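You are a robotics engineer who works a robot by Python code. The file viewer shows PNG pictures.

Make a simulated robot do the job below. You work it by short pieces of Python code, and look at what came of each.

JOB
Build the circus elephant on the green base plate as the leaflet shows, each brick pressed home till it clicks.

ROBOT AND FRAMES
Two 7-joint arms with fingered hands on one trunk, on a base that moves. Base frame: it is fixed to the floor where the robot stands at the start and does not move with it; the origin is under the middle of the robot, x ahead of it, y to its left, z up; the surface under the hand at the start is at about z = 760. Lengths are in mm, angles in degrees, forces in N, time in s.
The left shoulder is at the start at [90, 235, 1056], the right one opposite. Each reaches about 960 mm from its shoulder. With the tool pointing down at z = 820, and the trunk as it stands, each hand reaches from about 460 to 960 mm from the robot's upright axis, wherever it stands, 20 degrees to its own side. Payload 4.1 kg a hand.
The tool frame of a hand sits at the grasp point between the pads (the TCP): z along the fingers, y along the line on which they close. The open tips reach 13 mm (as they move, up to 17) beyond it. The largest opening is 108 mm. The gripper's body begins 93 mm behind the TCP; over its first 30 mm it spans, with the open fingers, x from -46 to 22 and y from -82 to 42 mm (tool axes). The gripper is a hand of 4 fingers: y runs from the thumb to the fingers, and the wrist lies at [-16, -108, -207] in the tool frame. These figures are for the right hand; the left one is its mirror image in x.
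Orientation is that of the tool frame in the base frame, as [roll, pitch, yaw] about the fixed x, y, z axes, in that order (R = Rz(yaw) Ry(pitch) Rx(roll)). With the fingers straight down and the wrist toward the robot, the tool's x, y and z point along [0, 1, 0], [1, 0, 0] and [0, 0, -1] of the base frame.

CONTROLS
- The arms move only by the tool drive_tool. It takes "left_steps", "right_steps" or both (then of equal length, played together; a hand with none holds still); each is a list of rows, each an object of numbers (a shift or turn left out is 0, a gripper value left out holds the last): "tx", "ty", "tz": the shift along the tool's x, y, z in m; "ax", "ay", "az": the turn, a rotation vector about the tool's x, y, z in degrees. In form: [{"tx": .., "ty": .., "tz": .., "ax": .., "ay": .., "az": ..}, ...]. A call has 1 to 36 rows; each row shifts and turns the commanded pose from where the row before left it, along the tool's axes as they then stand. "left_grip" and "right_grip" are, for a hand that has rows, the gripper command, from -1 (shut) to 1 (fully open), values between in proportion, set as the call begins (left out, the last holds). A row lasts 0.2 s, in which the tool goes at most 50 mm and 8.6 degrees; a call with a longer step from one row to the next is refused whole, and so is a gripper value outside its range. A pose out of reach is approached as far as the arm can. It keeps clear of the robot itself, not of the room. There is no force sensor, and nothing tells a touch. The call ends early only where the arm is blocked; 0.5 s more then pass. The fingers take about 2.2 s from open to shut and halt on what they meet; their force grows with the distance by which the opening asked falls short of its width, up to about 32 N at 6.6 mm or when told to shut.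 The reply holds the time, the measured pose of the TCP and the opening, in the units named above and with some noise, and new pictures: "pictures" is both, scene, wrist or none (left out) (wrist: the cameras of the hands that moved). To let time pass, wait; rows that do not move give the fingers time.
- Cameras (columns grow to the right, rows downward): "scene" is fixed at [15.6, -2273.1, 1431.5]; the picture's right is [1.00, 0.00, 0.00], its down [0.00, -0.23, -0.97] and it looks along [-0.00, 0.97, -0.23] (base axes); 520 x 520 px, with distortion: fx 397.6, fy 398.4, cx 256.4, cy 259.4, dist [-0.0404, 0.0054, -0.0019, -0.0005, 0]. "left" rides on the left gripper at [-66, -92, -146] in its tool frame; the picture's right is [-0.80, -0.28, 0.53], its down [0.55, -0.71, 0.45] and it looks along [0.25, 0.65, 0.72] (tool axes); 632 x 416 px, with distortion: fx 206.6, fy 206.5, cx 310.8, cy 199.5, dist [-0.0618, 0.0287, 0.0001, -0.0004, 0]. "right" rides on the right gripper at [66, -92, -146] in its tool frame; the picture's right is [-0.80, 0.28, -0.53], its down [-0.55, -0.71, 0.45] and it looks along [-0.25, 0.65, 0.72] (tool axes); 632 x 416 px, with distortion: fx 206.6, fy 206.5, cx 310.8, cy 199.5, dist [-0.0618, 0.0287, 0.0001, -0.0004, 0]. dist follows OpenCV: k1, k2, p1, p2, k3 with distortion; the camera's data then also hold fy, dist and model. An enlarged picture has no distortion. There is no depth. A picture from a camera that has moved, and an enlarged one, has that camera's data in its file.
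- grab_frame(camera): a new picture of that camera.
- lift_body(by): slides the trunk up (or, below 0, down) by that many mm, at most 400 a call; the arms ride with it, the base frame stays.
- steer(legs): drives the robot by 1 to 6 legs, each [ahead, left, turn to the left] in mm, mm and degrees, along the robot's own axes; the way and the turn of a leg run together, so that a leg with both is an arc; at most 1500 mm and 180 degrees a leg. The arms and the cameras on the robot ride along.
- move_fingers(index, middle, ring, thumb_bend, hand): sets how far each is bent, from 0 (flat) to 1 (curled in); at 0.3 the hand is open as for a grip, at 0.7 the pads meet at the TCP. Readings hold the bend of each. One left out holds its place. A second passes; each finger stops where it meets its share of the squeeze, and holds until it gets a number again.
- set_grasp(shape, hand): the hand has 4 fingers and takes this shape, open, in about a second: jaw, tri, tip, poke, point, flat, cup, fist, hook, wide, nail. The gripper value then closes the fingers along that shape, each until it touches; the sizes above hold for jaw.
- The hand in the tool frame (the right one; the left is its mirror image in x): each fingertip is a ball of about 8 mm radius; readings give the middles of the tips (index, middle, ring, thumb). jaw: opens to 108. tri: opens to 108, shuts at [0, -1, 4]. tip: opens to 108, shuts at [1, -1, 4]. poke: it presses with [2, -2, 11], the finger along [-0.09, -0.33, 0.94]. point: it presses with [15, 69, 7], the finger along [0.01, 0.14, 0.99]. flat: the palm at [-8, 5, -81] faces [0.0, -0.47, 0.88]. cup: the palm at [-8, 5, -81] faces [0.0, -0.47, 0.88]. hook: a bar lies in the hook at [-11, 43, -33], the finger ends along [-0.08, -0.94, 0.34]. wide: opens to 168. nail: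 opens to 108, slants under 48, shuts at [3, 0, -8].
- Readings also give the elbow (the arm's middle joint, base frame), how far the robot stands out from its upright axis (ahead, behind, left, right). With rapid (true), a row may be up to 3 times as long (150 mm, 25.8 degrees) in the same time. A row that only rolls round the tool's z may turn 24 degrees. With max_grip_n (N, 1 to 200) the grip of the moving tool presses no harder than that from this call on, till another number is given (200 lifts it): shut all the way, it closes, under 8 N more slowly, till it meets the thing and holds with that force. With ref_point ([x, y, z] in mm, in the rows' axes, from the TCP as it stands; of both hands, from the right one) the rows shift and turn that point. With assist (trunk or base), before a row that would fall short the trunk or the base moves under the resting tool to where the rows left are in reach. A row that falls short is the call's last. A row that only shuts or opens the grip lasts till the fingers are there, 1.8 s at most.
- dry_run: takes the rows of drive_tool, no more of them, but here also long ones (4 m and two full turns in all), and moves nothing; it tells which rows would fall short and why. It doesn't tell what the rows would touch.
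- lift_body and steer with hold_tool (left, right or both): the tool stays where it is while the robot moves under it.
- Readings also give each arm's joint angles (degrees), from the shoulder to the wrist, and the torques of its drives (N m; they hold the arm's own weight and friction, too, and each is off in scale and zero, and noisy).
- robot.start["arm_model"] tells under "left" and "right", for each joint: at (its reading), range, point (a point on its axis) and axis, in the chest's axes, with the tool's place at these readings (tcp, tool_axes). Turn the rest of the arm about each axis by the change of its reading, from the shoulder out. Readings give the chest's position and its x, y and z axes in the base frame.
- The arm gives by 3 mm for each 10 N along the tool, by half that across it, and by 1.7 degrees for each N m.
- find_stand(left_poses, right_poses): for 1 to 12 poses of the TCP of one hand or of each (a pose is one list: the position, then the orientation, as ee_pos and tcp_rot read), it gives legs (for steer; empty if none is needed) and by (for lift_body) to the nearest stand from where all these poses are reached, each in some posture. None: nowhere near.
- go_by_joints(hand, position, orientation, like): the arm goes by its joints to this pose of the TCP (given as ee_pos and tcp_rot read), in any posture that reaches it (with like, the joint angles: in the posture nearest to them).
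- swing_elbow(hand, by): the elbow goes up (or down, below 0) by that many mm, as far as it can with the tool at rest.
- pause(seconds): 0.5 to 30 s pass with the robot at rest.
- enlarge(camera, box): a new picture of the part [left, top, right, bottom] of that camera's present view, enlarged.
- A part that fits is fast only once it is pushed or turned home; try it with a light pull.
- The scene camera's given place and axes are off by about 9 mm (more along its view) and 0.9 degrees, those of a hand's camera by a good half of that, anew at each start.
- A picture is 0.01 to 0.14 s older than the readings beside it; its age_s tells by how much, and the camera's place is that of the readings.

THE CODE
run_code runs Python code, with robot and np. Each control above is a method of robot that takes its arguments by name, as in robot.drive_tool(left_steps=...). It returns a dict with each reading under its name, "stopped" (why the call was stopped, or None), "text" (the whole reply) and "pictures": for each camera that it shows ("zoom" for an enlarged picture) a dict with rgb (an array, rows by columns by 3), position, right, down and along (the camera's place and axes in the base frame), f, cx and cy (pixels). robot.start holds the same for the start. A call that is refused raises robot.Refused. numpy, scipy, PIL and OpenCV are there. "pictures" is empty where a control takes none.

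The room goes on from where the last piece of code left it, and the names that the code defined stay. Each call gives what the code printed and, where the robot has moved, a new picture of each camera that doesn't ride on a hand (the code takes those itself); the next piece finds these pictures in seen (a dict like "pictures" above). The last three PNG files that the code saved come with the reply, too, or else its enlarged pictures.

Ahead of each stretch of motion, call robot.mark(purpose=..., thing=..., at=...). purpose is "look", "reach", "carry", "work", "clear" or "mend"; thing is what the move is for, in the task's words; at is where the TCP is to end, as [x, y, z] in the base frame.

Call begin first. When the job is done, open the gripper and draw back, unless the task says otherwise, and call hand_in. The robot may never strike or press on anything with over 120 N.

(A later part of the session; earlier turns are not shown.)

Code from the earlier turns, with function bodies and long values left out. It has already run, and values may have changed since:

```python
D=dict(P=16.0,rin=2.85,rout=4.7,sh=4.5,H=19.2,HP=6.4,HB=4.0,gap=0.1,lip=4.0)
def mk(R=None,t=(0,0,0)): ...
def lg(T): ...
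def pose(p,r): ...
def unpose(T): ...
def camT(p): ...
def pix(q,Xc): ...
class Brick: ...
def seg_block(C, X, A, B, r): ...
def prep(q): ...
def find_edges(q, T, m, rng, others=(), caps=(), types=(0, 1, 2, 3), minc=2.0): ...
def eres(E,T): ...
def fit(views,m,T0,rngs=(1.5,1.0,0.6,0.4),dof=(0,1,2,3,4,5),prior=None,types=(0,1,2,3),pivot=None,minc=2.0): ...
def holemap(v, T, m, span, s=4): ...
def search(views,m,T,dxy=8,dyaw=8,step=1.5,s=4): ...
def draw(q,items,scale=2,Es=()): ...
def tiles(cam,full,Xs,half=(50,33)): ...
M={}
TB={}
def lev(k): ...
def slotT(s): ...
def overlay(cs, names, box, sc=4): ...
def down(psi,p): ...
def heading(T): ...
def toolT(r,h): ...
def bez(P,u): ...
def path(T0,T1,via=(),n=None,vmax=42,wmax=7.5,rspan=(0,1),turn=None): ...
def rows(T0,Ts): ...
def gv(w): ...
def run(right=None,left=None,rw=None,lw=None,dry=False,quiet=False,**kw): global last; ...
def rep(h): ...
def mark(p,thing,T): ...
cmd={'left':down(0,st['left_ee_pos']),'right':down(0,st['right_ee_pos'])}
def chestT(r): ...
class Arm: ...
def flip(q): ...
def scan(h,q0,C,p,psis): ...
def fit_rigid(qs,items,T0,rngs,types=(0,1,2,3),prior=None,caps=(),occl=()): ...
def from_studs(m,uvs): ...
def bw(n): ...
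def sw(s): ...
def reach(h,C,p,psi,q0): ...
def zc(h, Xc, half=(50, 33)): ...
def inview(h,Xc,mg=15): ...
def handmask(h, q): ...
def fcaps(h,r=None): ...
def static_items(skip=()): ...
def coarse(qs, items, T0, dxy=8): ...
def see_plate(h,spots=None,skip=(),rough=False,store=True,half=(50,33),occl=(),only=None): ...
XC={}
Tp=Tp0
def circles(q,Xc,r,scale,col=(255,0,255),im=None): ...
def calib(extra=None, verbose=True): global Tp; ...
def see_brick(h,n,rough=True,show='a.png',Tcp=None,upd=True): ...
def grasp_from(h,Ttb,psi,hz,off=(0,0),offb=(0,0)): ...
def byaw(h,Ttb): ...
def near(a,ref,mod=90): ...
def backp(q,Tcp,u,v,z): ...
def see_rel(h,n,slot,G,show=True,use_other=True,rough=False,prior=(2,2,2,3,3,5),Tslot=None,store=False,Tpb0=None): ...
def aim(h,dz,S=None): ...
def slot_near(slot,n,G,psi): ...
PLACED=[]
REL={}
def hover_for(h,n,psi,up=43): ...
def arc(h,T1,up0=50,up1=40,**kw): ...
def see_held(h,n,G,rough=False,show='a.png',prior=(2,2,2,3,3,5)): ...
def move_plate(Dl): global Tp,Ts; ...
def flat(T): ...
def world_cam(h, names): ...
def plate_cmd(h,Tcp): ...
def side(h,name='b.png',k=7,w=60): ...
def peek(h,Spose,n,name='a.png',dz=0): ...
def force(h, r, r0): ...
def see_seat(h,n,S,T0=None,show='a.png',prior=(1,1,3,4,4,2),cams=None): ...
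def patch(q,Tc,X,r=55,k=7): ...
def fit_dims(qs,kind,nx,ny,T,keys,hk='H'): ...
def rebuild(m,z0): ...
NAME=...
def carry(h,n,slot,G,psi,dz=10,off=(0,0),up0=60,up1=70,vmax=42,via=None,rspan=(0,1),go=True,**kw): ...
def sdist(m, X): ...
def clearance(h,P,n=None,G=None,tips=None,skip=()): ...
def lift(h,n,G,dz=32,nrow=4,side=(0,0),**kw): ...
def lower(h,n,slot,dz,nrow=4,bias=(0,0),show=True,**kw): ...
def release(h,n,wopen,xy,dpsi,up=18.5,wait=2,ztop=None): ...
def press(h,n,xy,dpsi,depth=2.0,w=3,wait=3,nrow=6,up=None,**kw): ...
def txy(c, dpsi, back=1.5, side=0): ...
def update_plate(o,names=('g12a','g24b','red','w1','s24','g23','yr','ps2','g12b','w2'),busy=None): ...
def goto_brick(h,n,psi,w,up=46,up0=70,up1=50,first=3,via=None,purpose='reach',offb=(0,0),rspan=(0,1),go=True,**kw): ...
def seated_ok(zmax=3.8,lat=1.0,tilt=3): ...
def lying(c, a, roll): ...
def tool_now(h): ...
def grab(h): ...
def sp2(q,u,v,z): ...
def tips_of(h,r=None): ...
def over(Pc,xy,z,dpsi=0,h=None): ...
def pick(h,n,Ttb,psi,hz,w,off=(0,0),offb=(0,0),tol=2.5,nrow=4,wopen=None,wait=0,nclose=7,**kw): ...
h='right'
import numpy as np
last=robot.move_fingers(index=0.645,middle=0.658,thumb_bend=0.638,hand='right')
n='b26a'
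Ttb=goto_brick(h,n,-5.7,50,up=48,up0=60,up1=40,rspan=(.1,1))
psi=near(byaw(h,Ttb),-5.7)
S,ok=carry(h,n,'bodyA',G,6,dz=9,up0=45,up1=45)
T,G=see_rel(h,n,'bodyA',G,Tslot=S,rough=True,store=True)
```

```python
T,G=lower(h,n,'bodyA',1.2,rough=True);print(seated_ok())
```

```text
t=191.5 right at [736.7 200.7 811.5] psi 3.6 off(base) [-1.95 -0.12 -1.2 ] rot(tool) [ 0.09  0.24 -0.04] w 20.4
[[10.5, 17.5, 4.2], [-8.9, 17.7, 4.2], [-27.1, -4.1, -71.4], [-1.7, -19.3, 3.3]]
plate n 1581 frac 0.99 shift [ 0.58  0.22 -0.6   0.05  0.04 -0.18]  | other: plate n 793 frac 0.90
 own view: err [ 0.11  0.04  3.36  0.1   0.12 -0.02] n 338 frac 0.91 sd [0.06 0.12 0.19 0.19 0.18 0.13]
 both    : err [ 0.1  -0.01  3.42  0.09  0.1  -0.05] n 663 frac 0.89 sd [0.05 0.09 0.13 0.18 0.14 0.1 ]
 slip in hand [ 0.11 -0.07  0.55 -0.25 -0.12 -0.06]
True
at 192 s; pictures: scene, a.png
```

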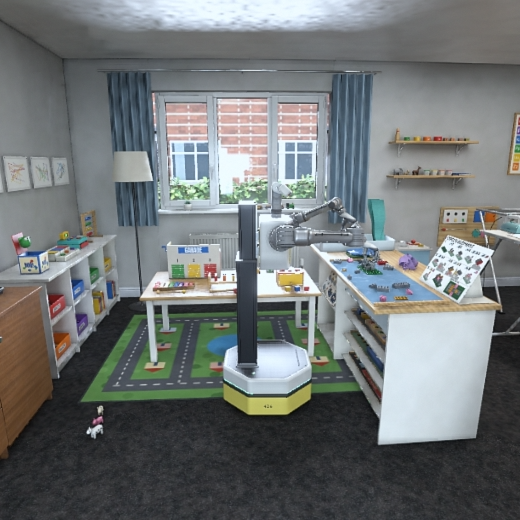

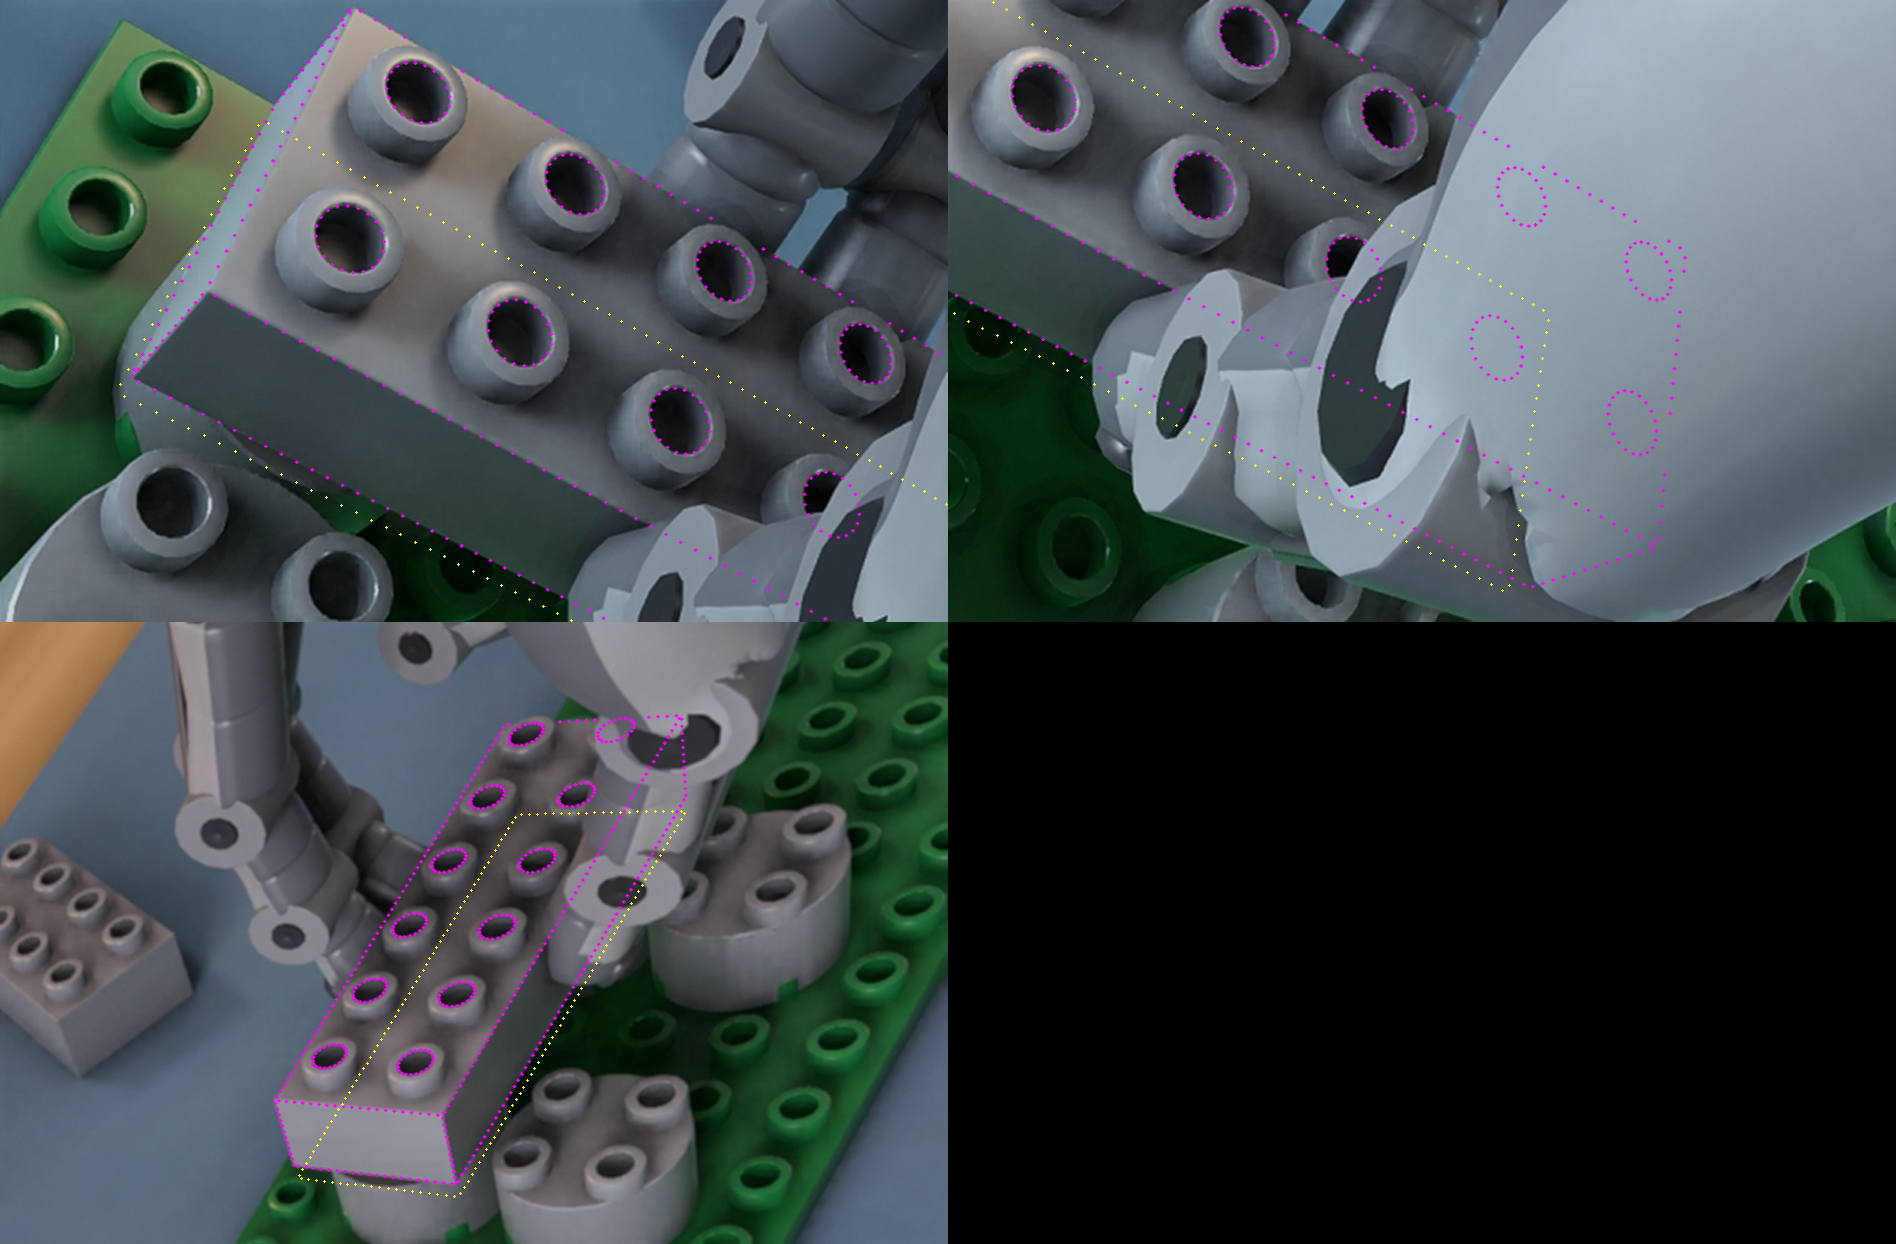

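```python
def push(h,n,d,nrow=4,**kw):
    A=mk(t=[0,0,-d])@cmd[h];mark('work',NAME[n]+': press home',A);r0=last
    run(**{h:path(cmd[h],A,n=nrow)},**kw);print(last[h+'_fingertips'],'F',force(h,last,r0))
push(h,n,12)
T,G2=see_rel(h,n,'bodyA',G,Tslot=S,rough=True,Tpb0=mk(t=[0,0,2])@S)
```

```text
t=192.8 right at [735.9 200.2 808.8] psi 3.7 off(base) [-2.75 -0.62  8.1 ] rot(tool) [-0.11  0.44 -0.13] w 21.3
[[8.4, 17.6, 4.5], [-8.9, 17.7, 4.2], [-27.1, -4.1, -71.4], [-1.7, -19.3, 3.3]] F [  2.76   1.27 -15.99]
plate n 1497 frac 0.99 shift [ 0.    0.01 -0.05  0.04  0.05 -0.11]  | other: plate n 763 frac 0.89
 own view: err [ 0.11 -0.02  2.71 -0.02  0.21 -0.04] n 341 frac 0.89 sd [0.06 0.12 0.17 0.19 0.16 0.12]
 both    : err [ 0.1  -0.04  2.75 -0.01  0.19 -0.05] n 677 frac 0.87 sd [0.05 0.09 0.12 0.17 0.13 0.1 ]
 slip in hand [ 0.16 -0.2   3.78 -0.39 -0.   -0.01]
at 193 s; pictures: scene, a.png
```

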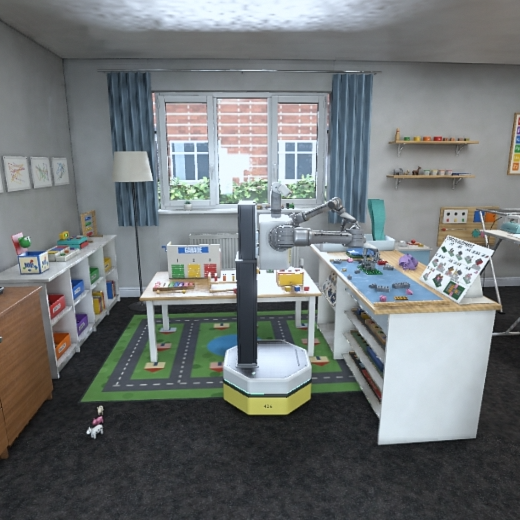

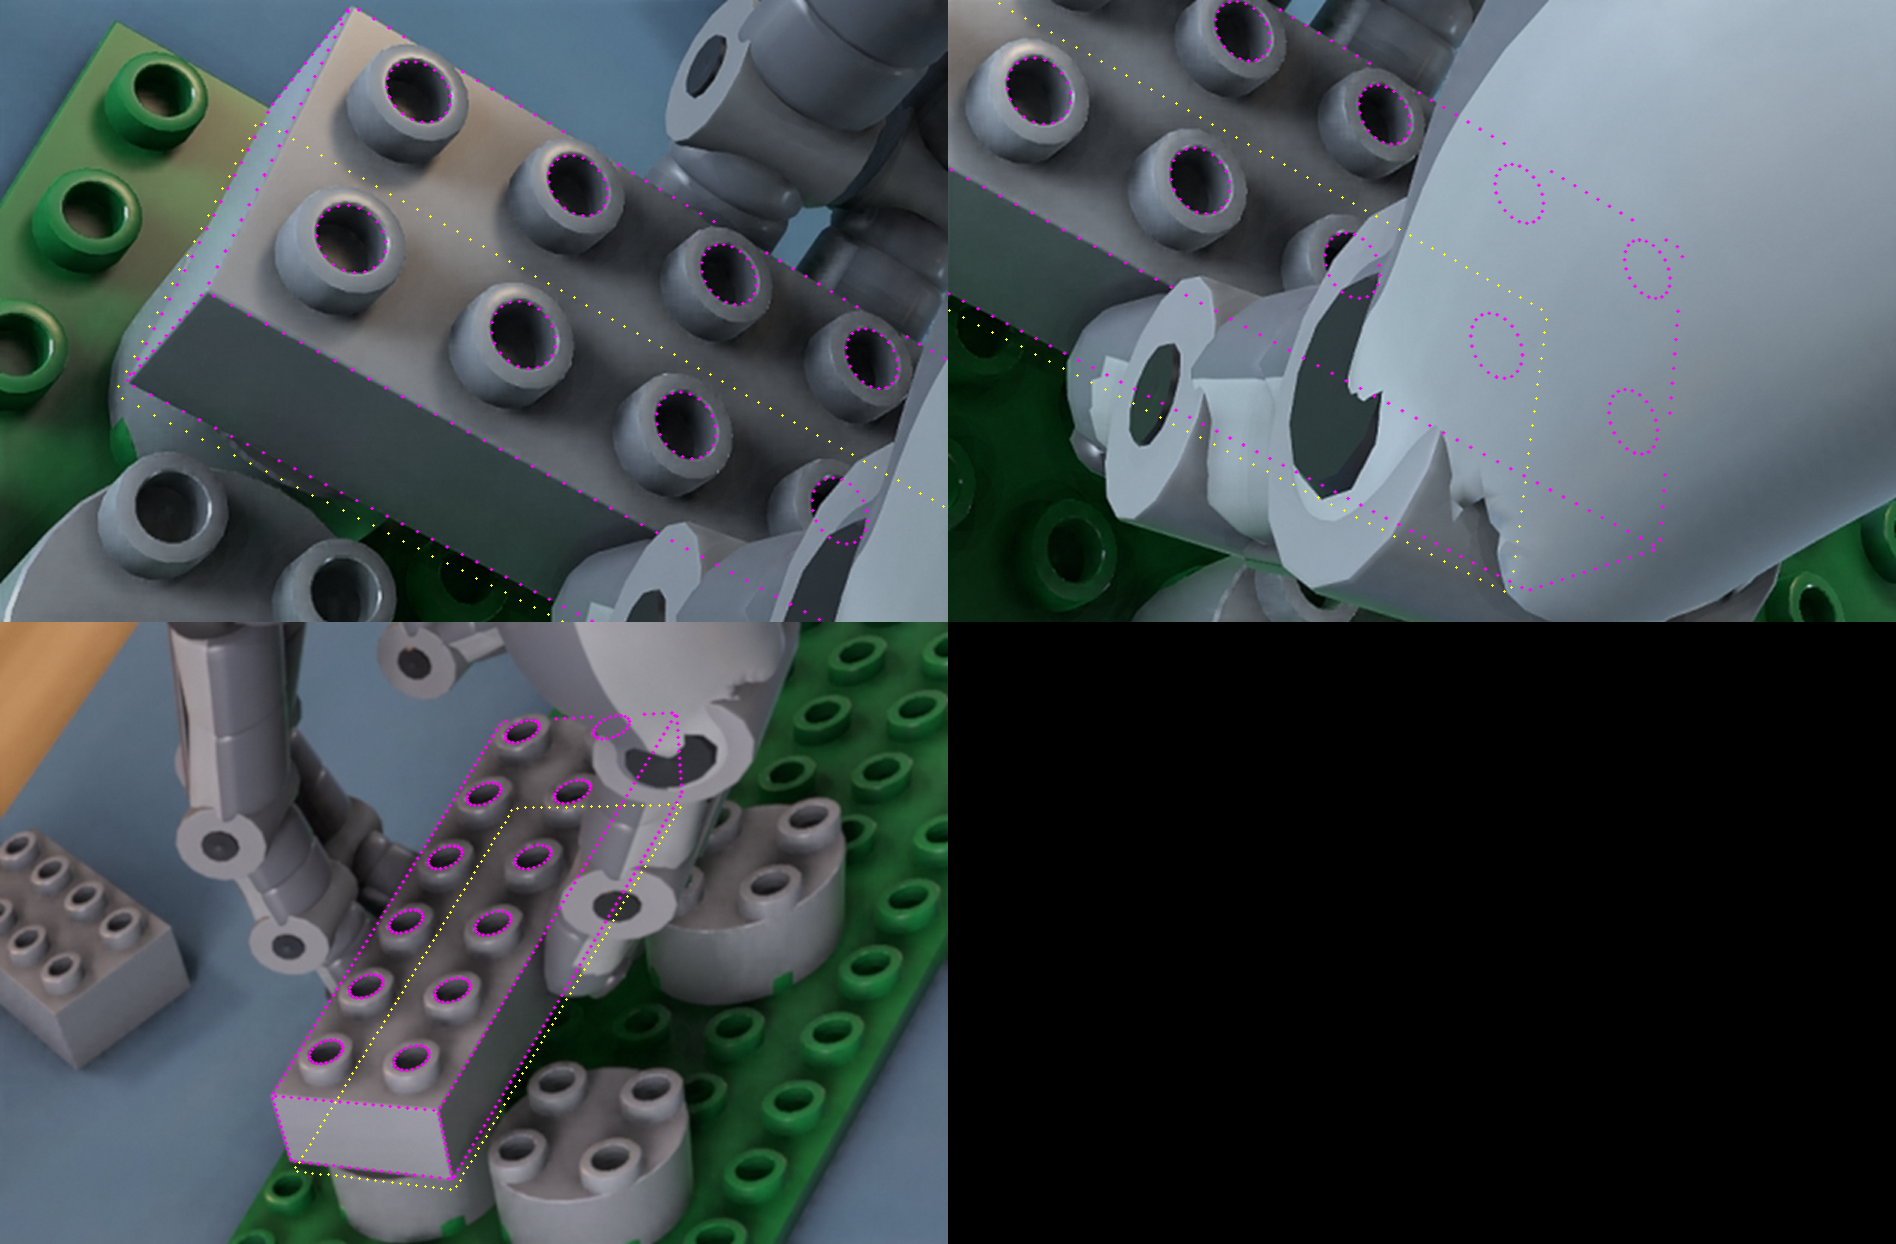

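```python
def release(h,n,wopen,xy,dpsi,up=18.5,wait=2,ztop=None,unload=0):
    """open, rise above the studs of the set brick, over the point to press"""
    Pc=tool_now(h)@XC[h]@REL['Tc'];S=REL['S'];zt=S[2,3]+M[n].h+D['sh'] if ztop is None else ztop;REL.update(Pc=Pc,zt=zt)
    A=over(Pc,xy,zt+up,dpsi,h);B=mk(t=[0,0,unload])@cmd[h];p0=B[:3,3];mark('work',NAME[n]+': press home',A)
    run(**{h:[B]*wait+path(B,A,[np.r_[p0[:2],A[2,3]]]*3,n=4,rspan=(.5,1)),h[0]+'w':wopen})
xy=txy(S[:3,3],0)
release(h,n,42,xy,0,unload=8,up=19.5)
T=see_seat(h,n,S,mk(t=[0,0,2])@S,show=None)
REL['Pc']=plate_cmd(h,REL['Tc'])
press(h,n,xy,0,depth=9,max_grip_n=30)
T=see_seat(h,n,S)
```

```text
t=194.5 right at [733.3 199.  835.5] psi 6.8 off(base) [-2.03 -0.42  0.1 ] rot(tool) [-0.1   0.2  -0.31] w 42.3
  right plate n 1092 frac 0.99 shift [-0.89  0.13 -0.02  0.12 -0.02 -0.24]
  left plate n 1309 frac 0.93 shift [-1.96  0.29 -1.41  0.12  0.21 -0.14]
b26a seat err [ 0.11  0.04  2.71  0.04  0.13 -0.08] n 902 frac 0.91 sd [0.05 0.07 0.11 0.15 0.13 0.09]
t=198.2 right at [739.  201.4 827.2] psi 5.9 off(base) [ 1.42  0.05 19.65] rot(tool) [-1.    0.5   0.19] w 4.0
[[7.8, 5.3, 1.9], [-10.0, 5.7, 3.1], [-26.7, -7.1, -60.1], [0.3, -13.3, 4.1]] F [ -5.94  -0.7  -37.41]
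  right plate n 1235 frac 0.99 shift [-0.96  0.47  0.1   0.06 -0.03 -0.26]
  left plate n 1318 frac 0.91 shift [-0.28  1.37 -1.5   0.09  0.15 -0.09]
b26a seat err [ 0.13  0.02 -0.31 -0.19  0.05 -0.07] n 469 frac 0.81 sd [0.06 0.12 0.25 0.18 0.22 0.12]
at 198 s; pictures: scene, a.png
```

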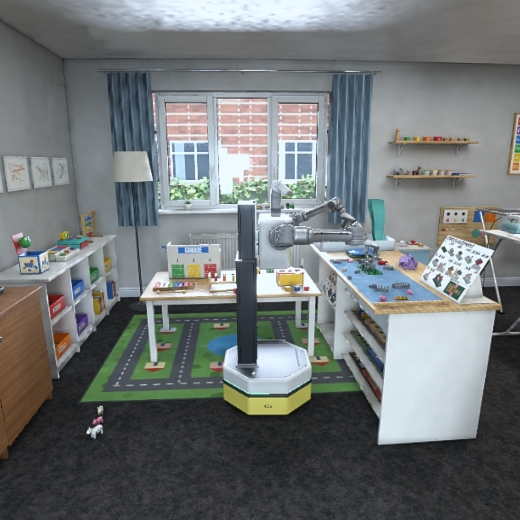

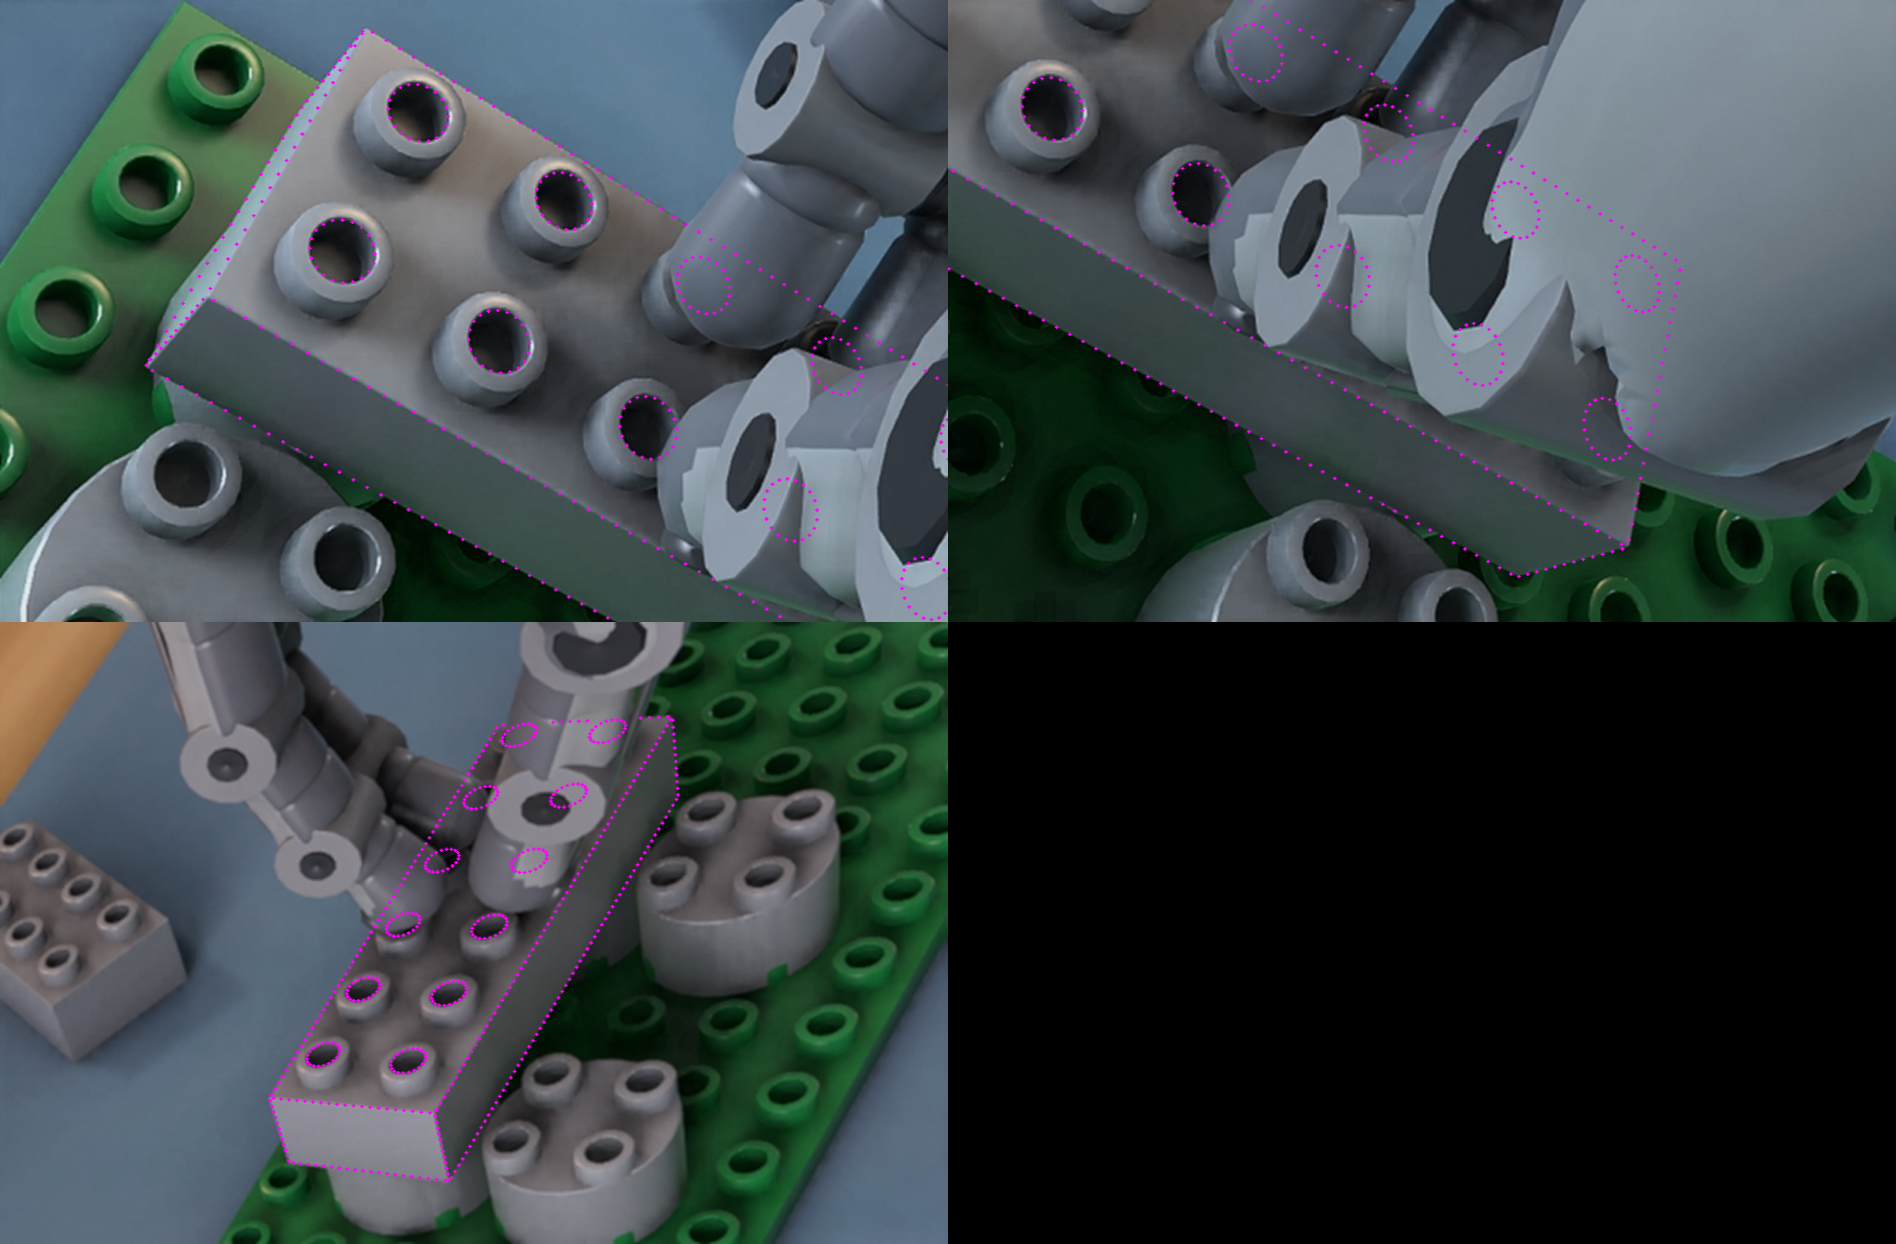

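```python
PLACED.append(n);TB[n]=S
n='b26b';print(unpose(Tp@TB[n]))
Ttb=goto_brick(h,n,18,108,up=46,up0=60,up1=40,rspan=(.1,1),first=2)
update_plate('left')
```

```text
[ 801.75 -184.32  767.12    0.06   -0.01   18.26]
13 every row is in reach
tip-b26a:-10 tip-b26a:3 tip-b26a:22 - - - - - - - - tip-b26b:21 tip-b26b:12
t=201.8 right at [ 800.1 -185.7  811.9] psi 18.0 off(base) [-1.65 -1.38 -1.22] rot(tool) [ 0.   0.2 -0. ] w 107.1
[[9.1, 58.6, 5.3], [-8.4, 62.1, 5.0], [-26.7, -7.1, -60.1], [-6.9, -61.2, 2.5]]
b26b n 503 rms 0.25 frac 0.84 vs predicted [-0.28 -1.13 -0.59 -0.01  0.05 -0.06] sd [0.09 0.07 0.18 0.13 0.12 0.06]
brick in tool [ -0.84   1.99  45.05 179.79  -0.01  89.83]
world left 1041 0.73 [-0.15  0.79 -1.35  0.09  0.1   0.1 ]
plate n 2244 0.92
plate moved [-0.29  0.28  0.    0.    0.   -0.19] ; from its start [  9.23 -20.7 ] 1.1 deg
at 202 s; pictures: scene, a.png
```

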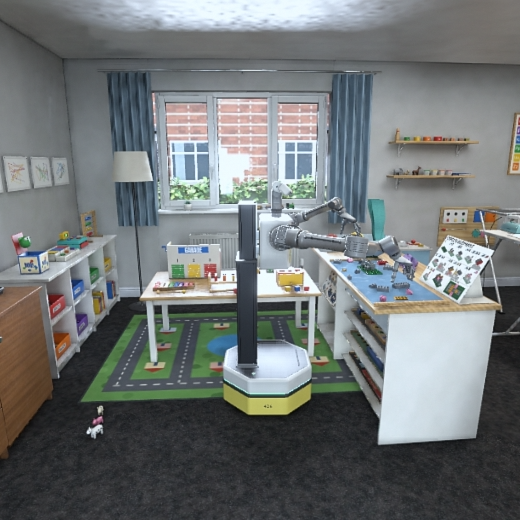

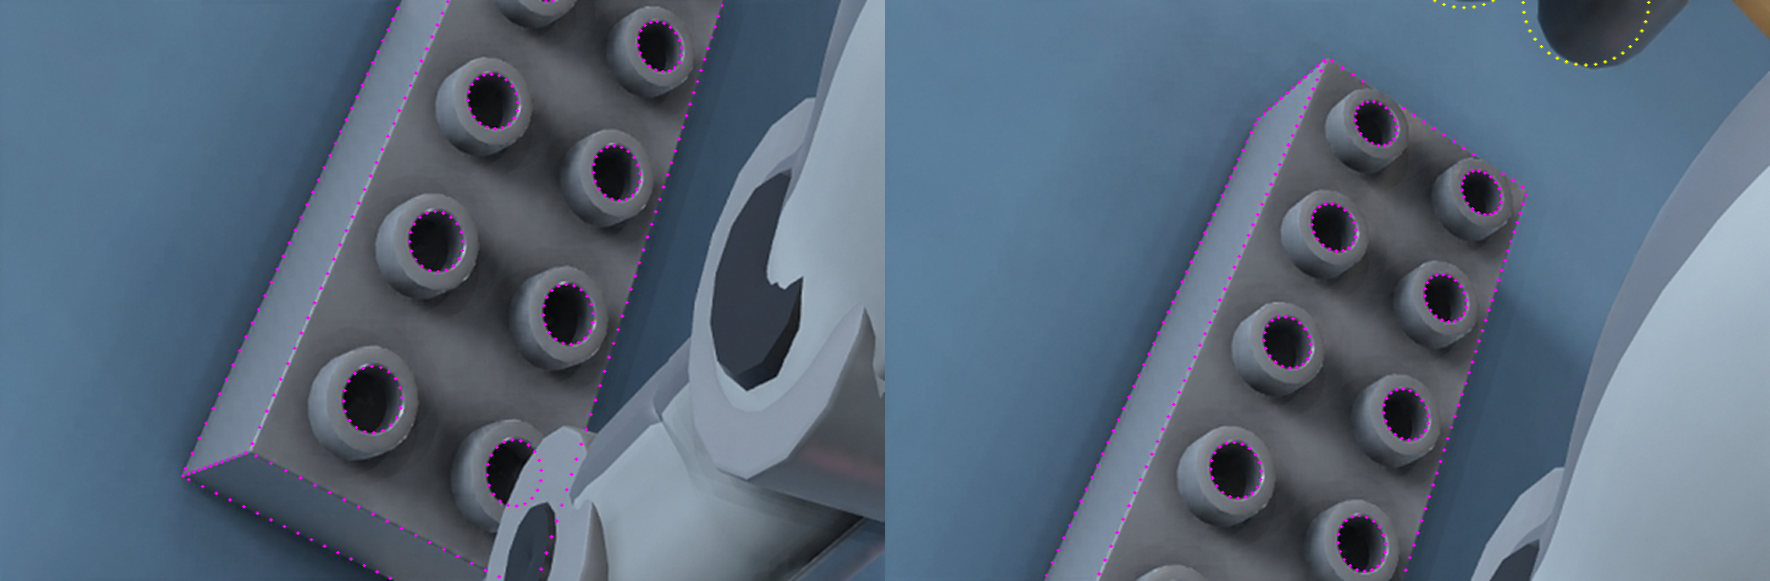

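```python
psi=near(byaw(h,Ttb),18);print(psi)
G,ok=pick(h,n,Ttb,psi,16.5,84,off=(2.6,0),nrow=5,nclose=5,max_grip_n=14);print(ok)
if ok: G,ok=lift(h,n,G,30,side=(-2,6));print(ok)
S,_=carry(h,n,'bodyB',G,96,dz=11,off=(0,-4),up0=70,up1=70,rspan=(0,.85),go=False)
```

```text
18.1709373484782
t=203.2 right at [ 803.1 -185.3  781.9] psi 18.0 off(base) [-0.08 -1.09 -2.67] rot(tool) [-0.    0.2   0.17] w 107.1
b26b n 357 rms 0.28 frac 0.78 vs predicted [ 1.4   0.05 -0.28 -0.01  0.01  0.03] sd [0.1  0.07 0.17 0.12 0.12 0.07]
brick in tool [  0.08   0.42  15.32 179.82   0.03  89.8 ] off [ 0.58 -0.18 -1.18] [[9.1, 58.6, 5.3], [-8.4, 62.1, 5.0], [-26.7, -7.1, -60.1], [-6.9, -61.2, 2.5]]
t=204.7 right at [ 801.7 -183.4  782.5] psi 18.0 off(base) [-1.19  0.41 -3.01] rot(tool) [-0.    0.2   0.17] w 93.9
[[9.2, 53.1, 4.9], [-9.2, 53.0, 4.3], [-27.2, -6.6, -65.4], [-6.4, -52.9, 2.7]]
b26b in tool [  -0.92    0.87   16.05 -179.71    0.36   89.01] n 307 frac 0.77 slip [ 0.3  -0.54  0.22  0.47 -0.33  0.79]
True
t=206.0 right at [ 801.  -178.5  812.8] psi 18.0 off(base) [ 0.11 -0.69 -2.71] rot(tool) [-0.    0.2   0.17] w 93.9
[[9.7, 52.6, 5.0], [-9.2, 53.0, 4.3], [-27.0, -4.5, -71.3], [-6.4, -52.9, 2.7]]
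b26b in tool [  -0.6     0.81   15.91 -179.37    0.33   88.82] n 307 frac 0.77 slip [-0.05  0.32  0.13  0.35  0.03  0.2 ]
True
14 psi 95.2 every row is in reach
clearance on the way - - - - - - - - - - - - b26a:8 b26a:4
at 206 s; pictures: scene, b.png, a.png
```

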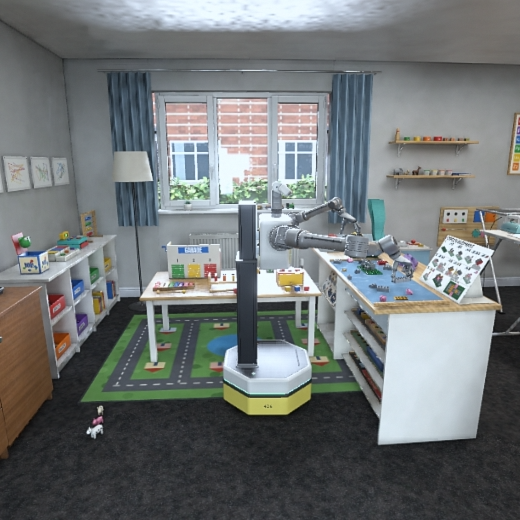

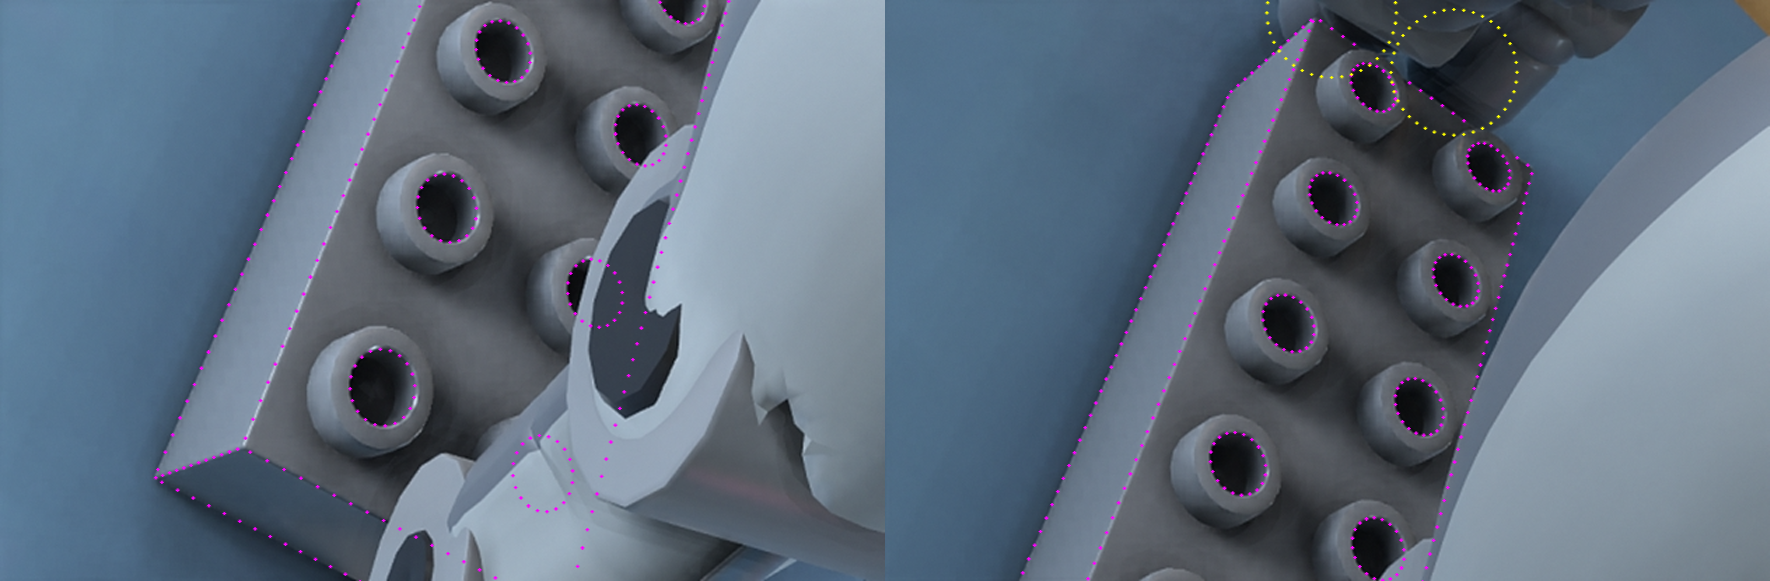

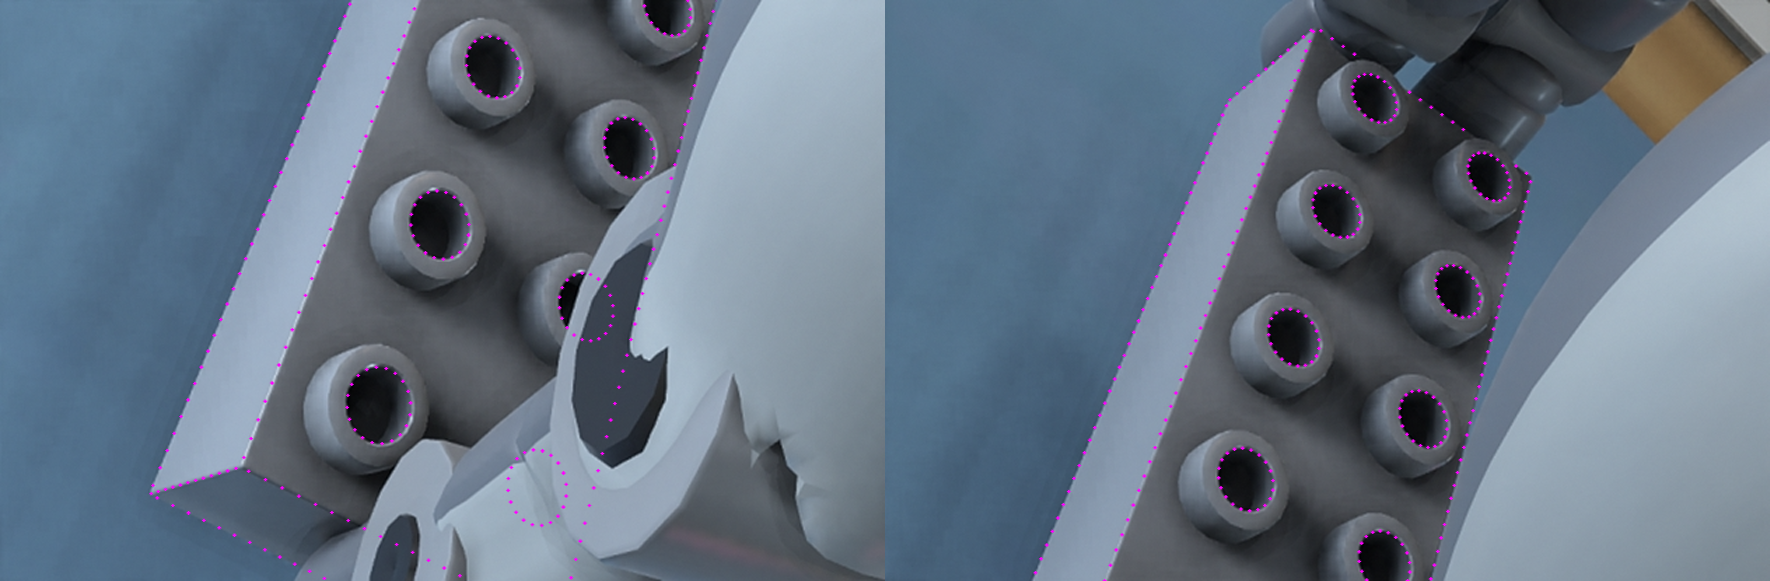

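```python
S,ok=carry(h,n,'bodyB',G,96,dz=11,off=(0,-3.5),up0=70,up1=70,rspan=(0,.85))
T,G=see_rel(h,n,'bodyB',G,Tslot=S,rough=True,store=True)
```

```text
14 psi 95.2 every row is in reach
clearance on the way - - - - - - - - - - - - b26a:8 b26a:4
t=209.3 right at [701.2 198.9 818.6] psi 95.1 off(base) [-0.65  1.5  -0.83] rot(tool) [-0.16 -0.16  0.13] w 93.4
[[9.7, 52.6, 5.0], [-9.2, 53.0, 4.3], [-27.0, -4.5, -71.3], [-6.4, -52.9, 2.7]]
plate n 899 frac 0.89 shift [ 0.16 -0.73  0.16 -0.   -0.01 -0.08]  | other: plate n 505 frac 0.85
 own view: err [-0.52 -2.81  9.69 -0.05  0.01 -0.2 ] n 366 frac 0.92 sd [0.12 0.09 0.2  0.16 0.19 0.09]
 both    : err [-0.5  -2.82  9.72 -0.07 -0.01 -0.21] n 514 frac 0.87 sd [0.05 0.04 0.09 0.15 0.13 0.07]
 slip in hand [-0.25 -0.12  0.12  0.18  0.18 -0.11]
at 209 s; pictures: scene, a.png
```

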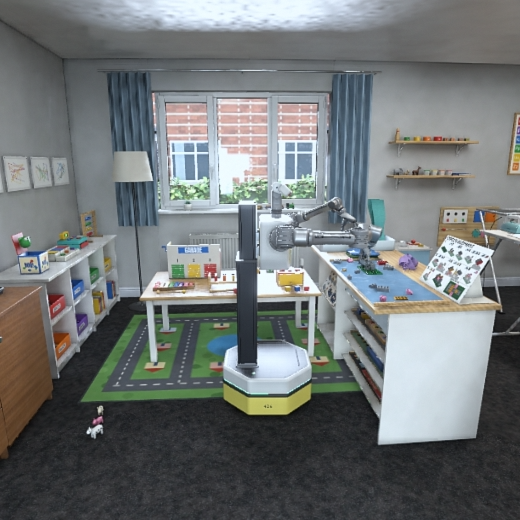

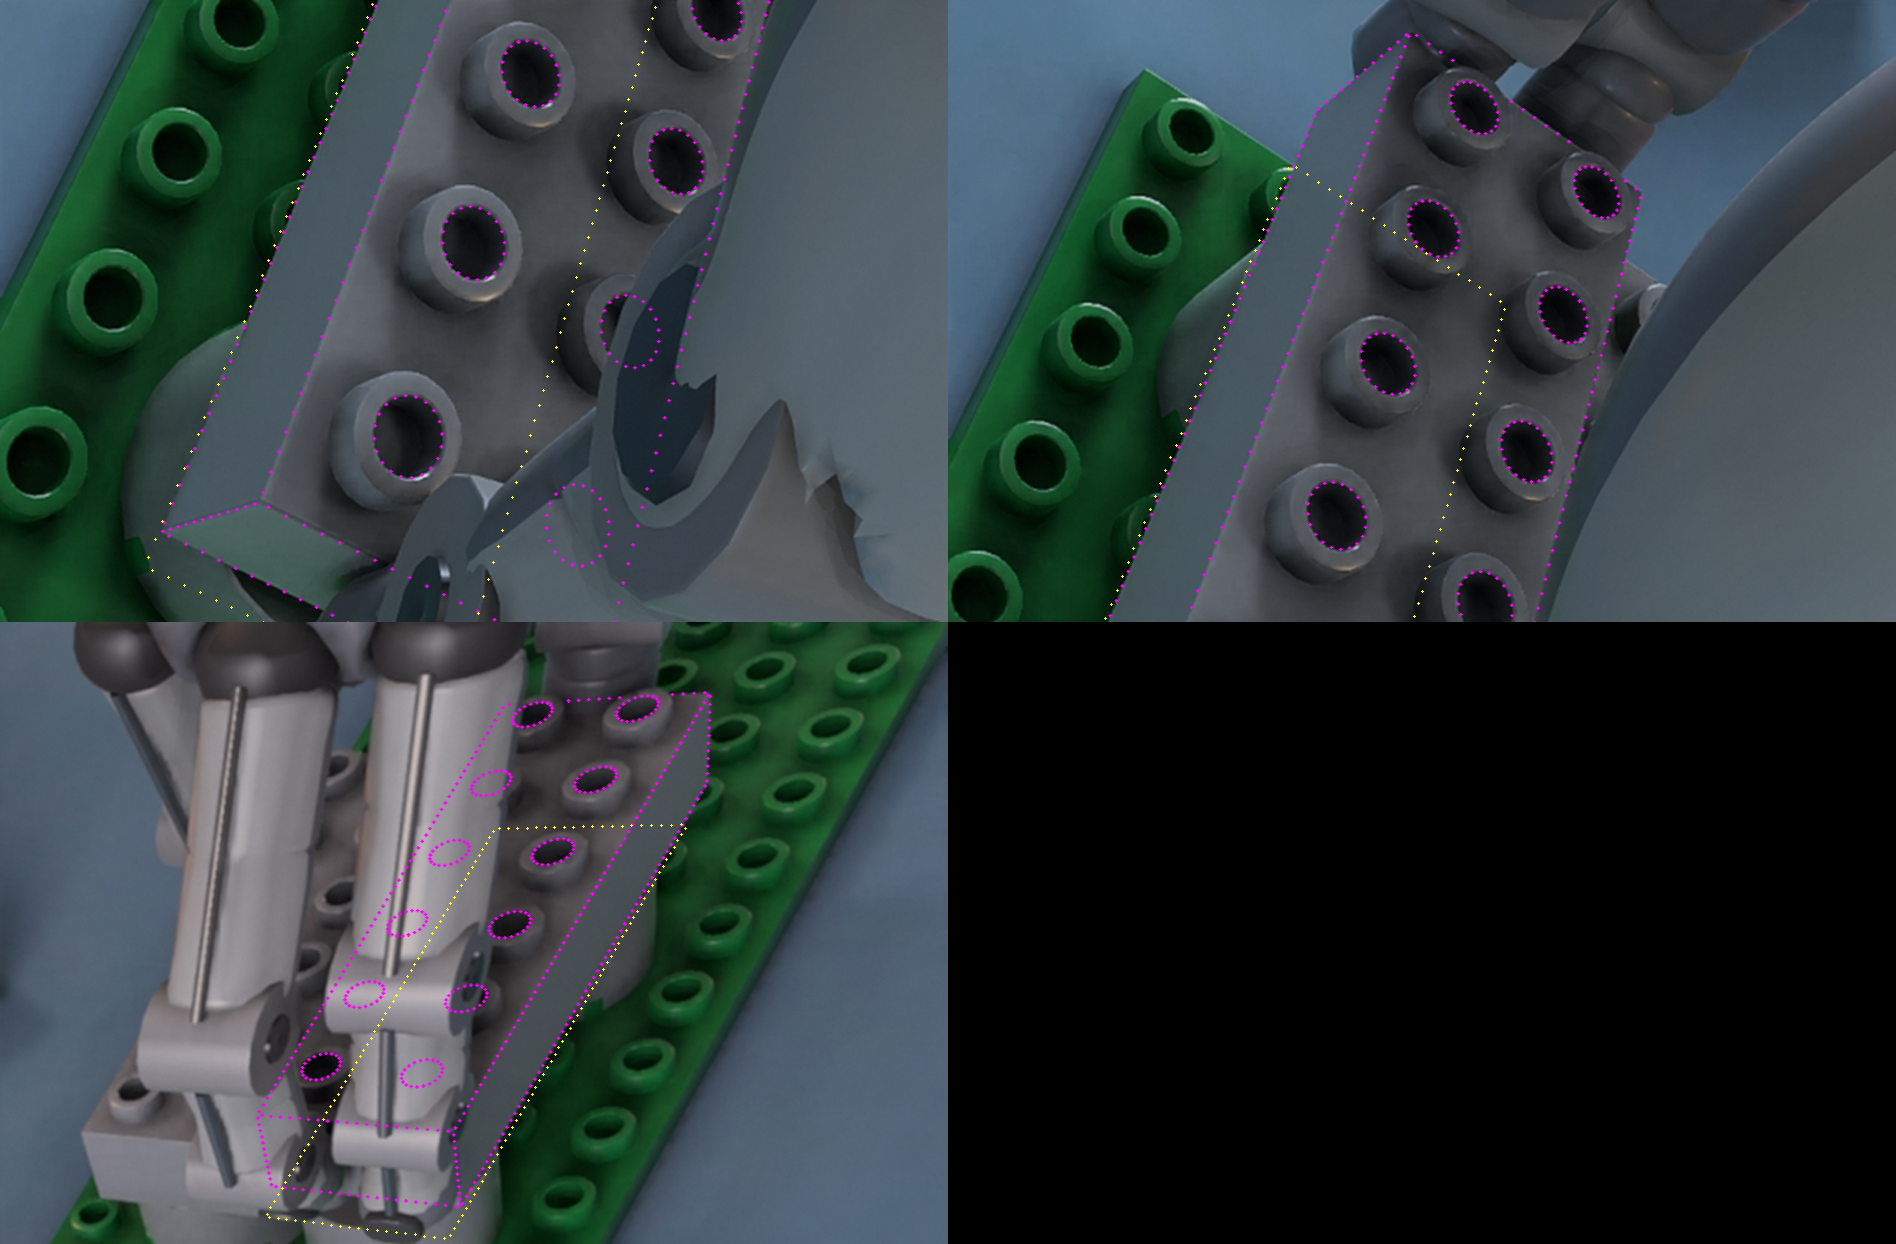

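```python
T,G=lower(h,n,'bodyB',1.0,rough=True,bias=(0,0.0));print(seated_ok())
```

```text
t=210.6 right at [704.1 197.9 811.7] psi 95.1 off(base) [-0.58  0.7   1.  ] rot(tool) [-0.04  0.01  0.34] w 93.3
[[9.7, 52.6, 5.0], [-9.2, 53.0, 4.3], [-27.0, -4.5, -71.3], [-6.4, -52.9, 2.7]]
plate n 866 frac 0.89 shift [ 0.01 -0.78  0.15  0.   -0.11 -0.12]  | other: plate n 550 frac 0.92
 own view: err [ 0.06  0.05  3.37 -0.39  0.08 -0.11] n 367 frac 0.93 sd [0.12 0.08 0.2  0.16 0.18 0.09]
 both    : err [ 0.09  0.03  3.41 -0.39  0.05 -0.12] n 532 frac 0.90 sd [0.05 0.04 0.09 0.15 0.13 0.07]
 slip in hand [0.15 0.08 0.24 0.24 0.01 0.04]
True
at 211 s; pictures: scene, a.png
```

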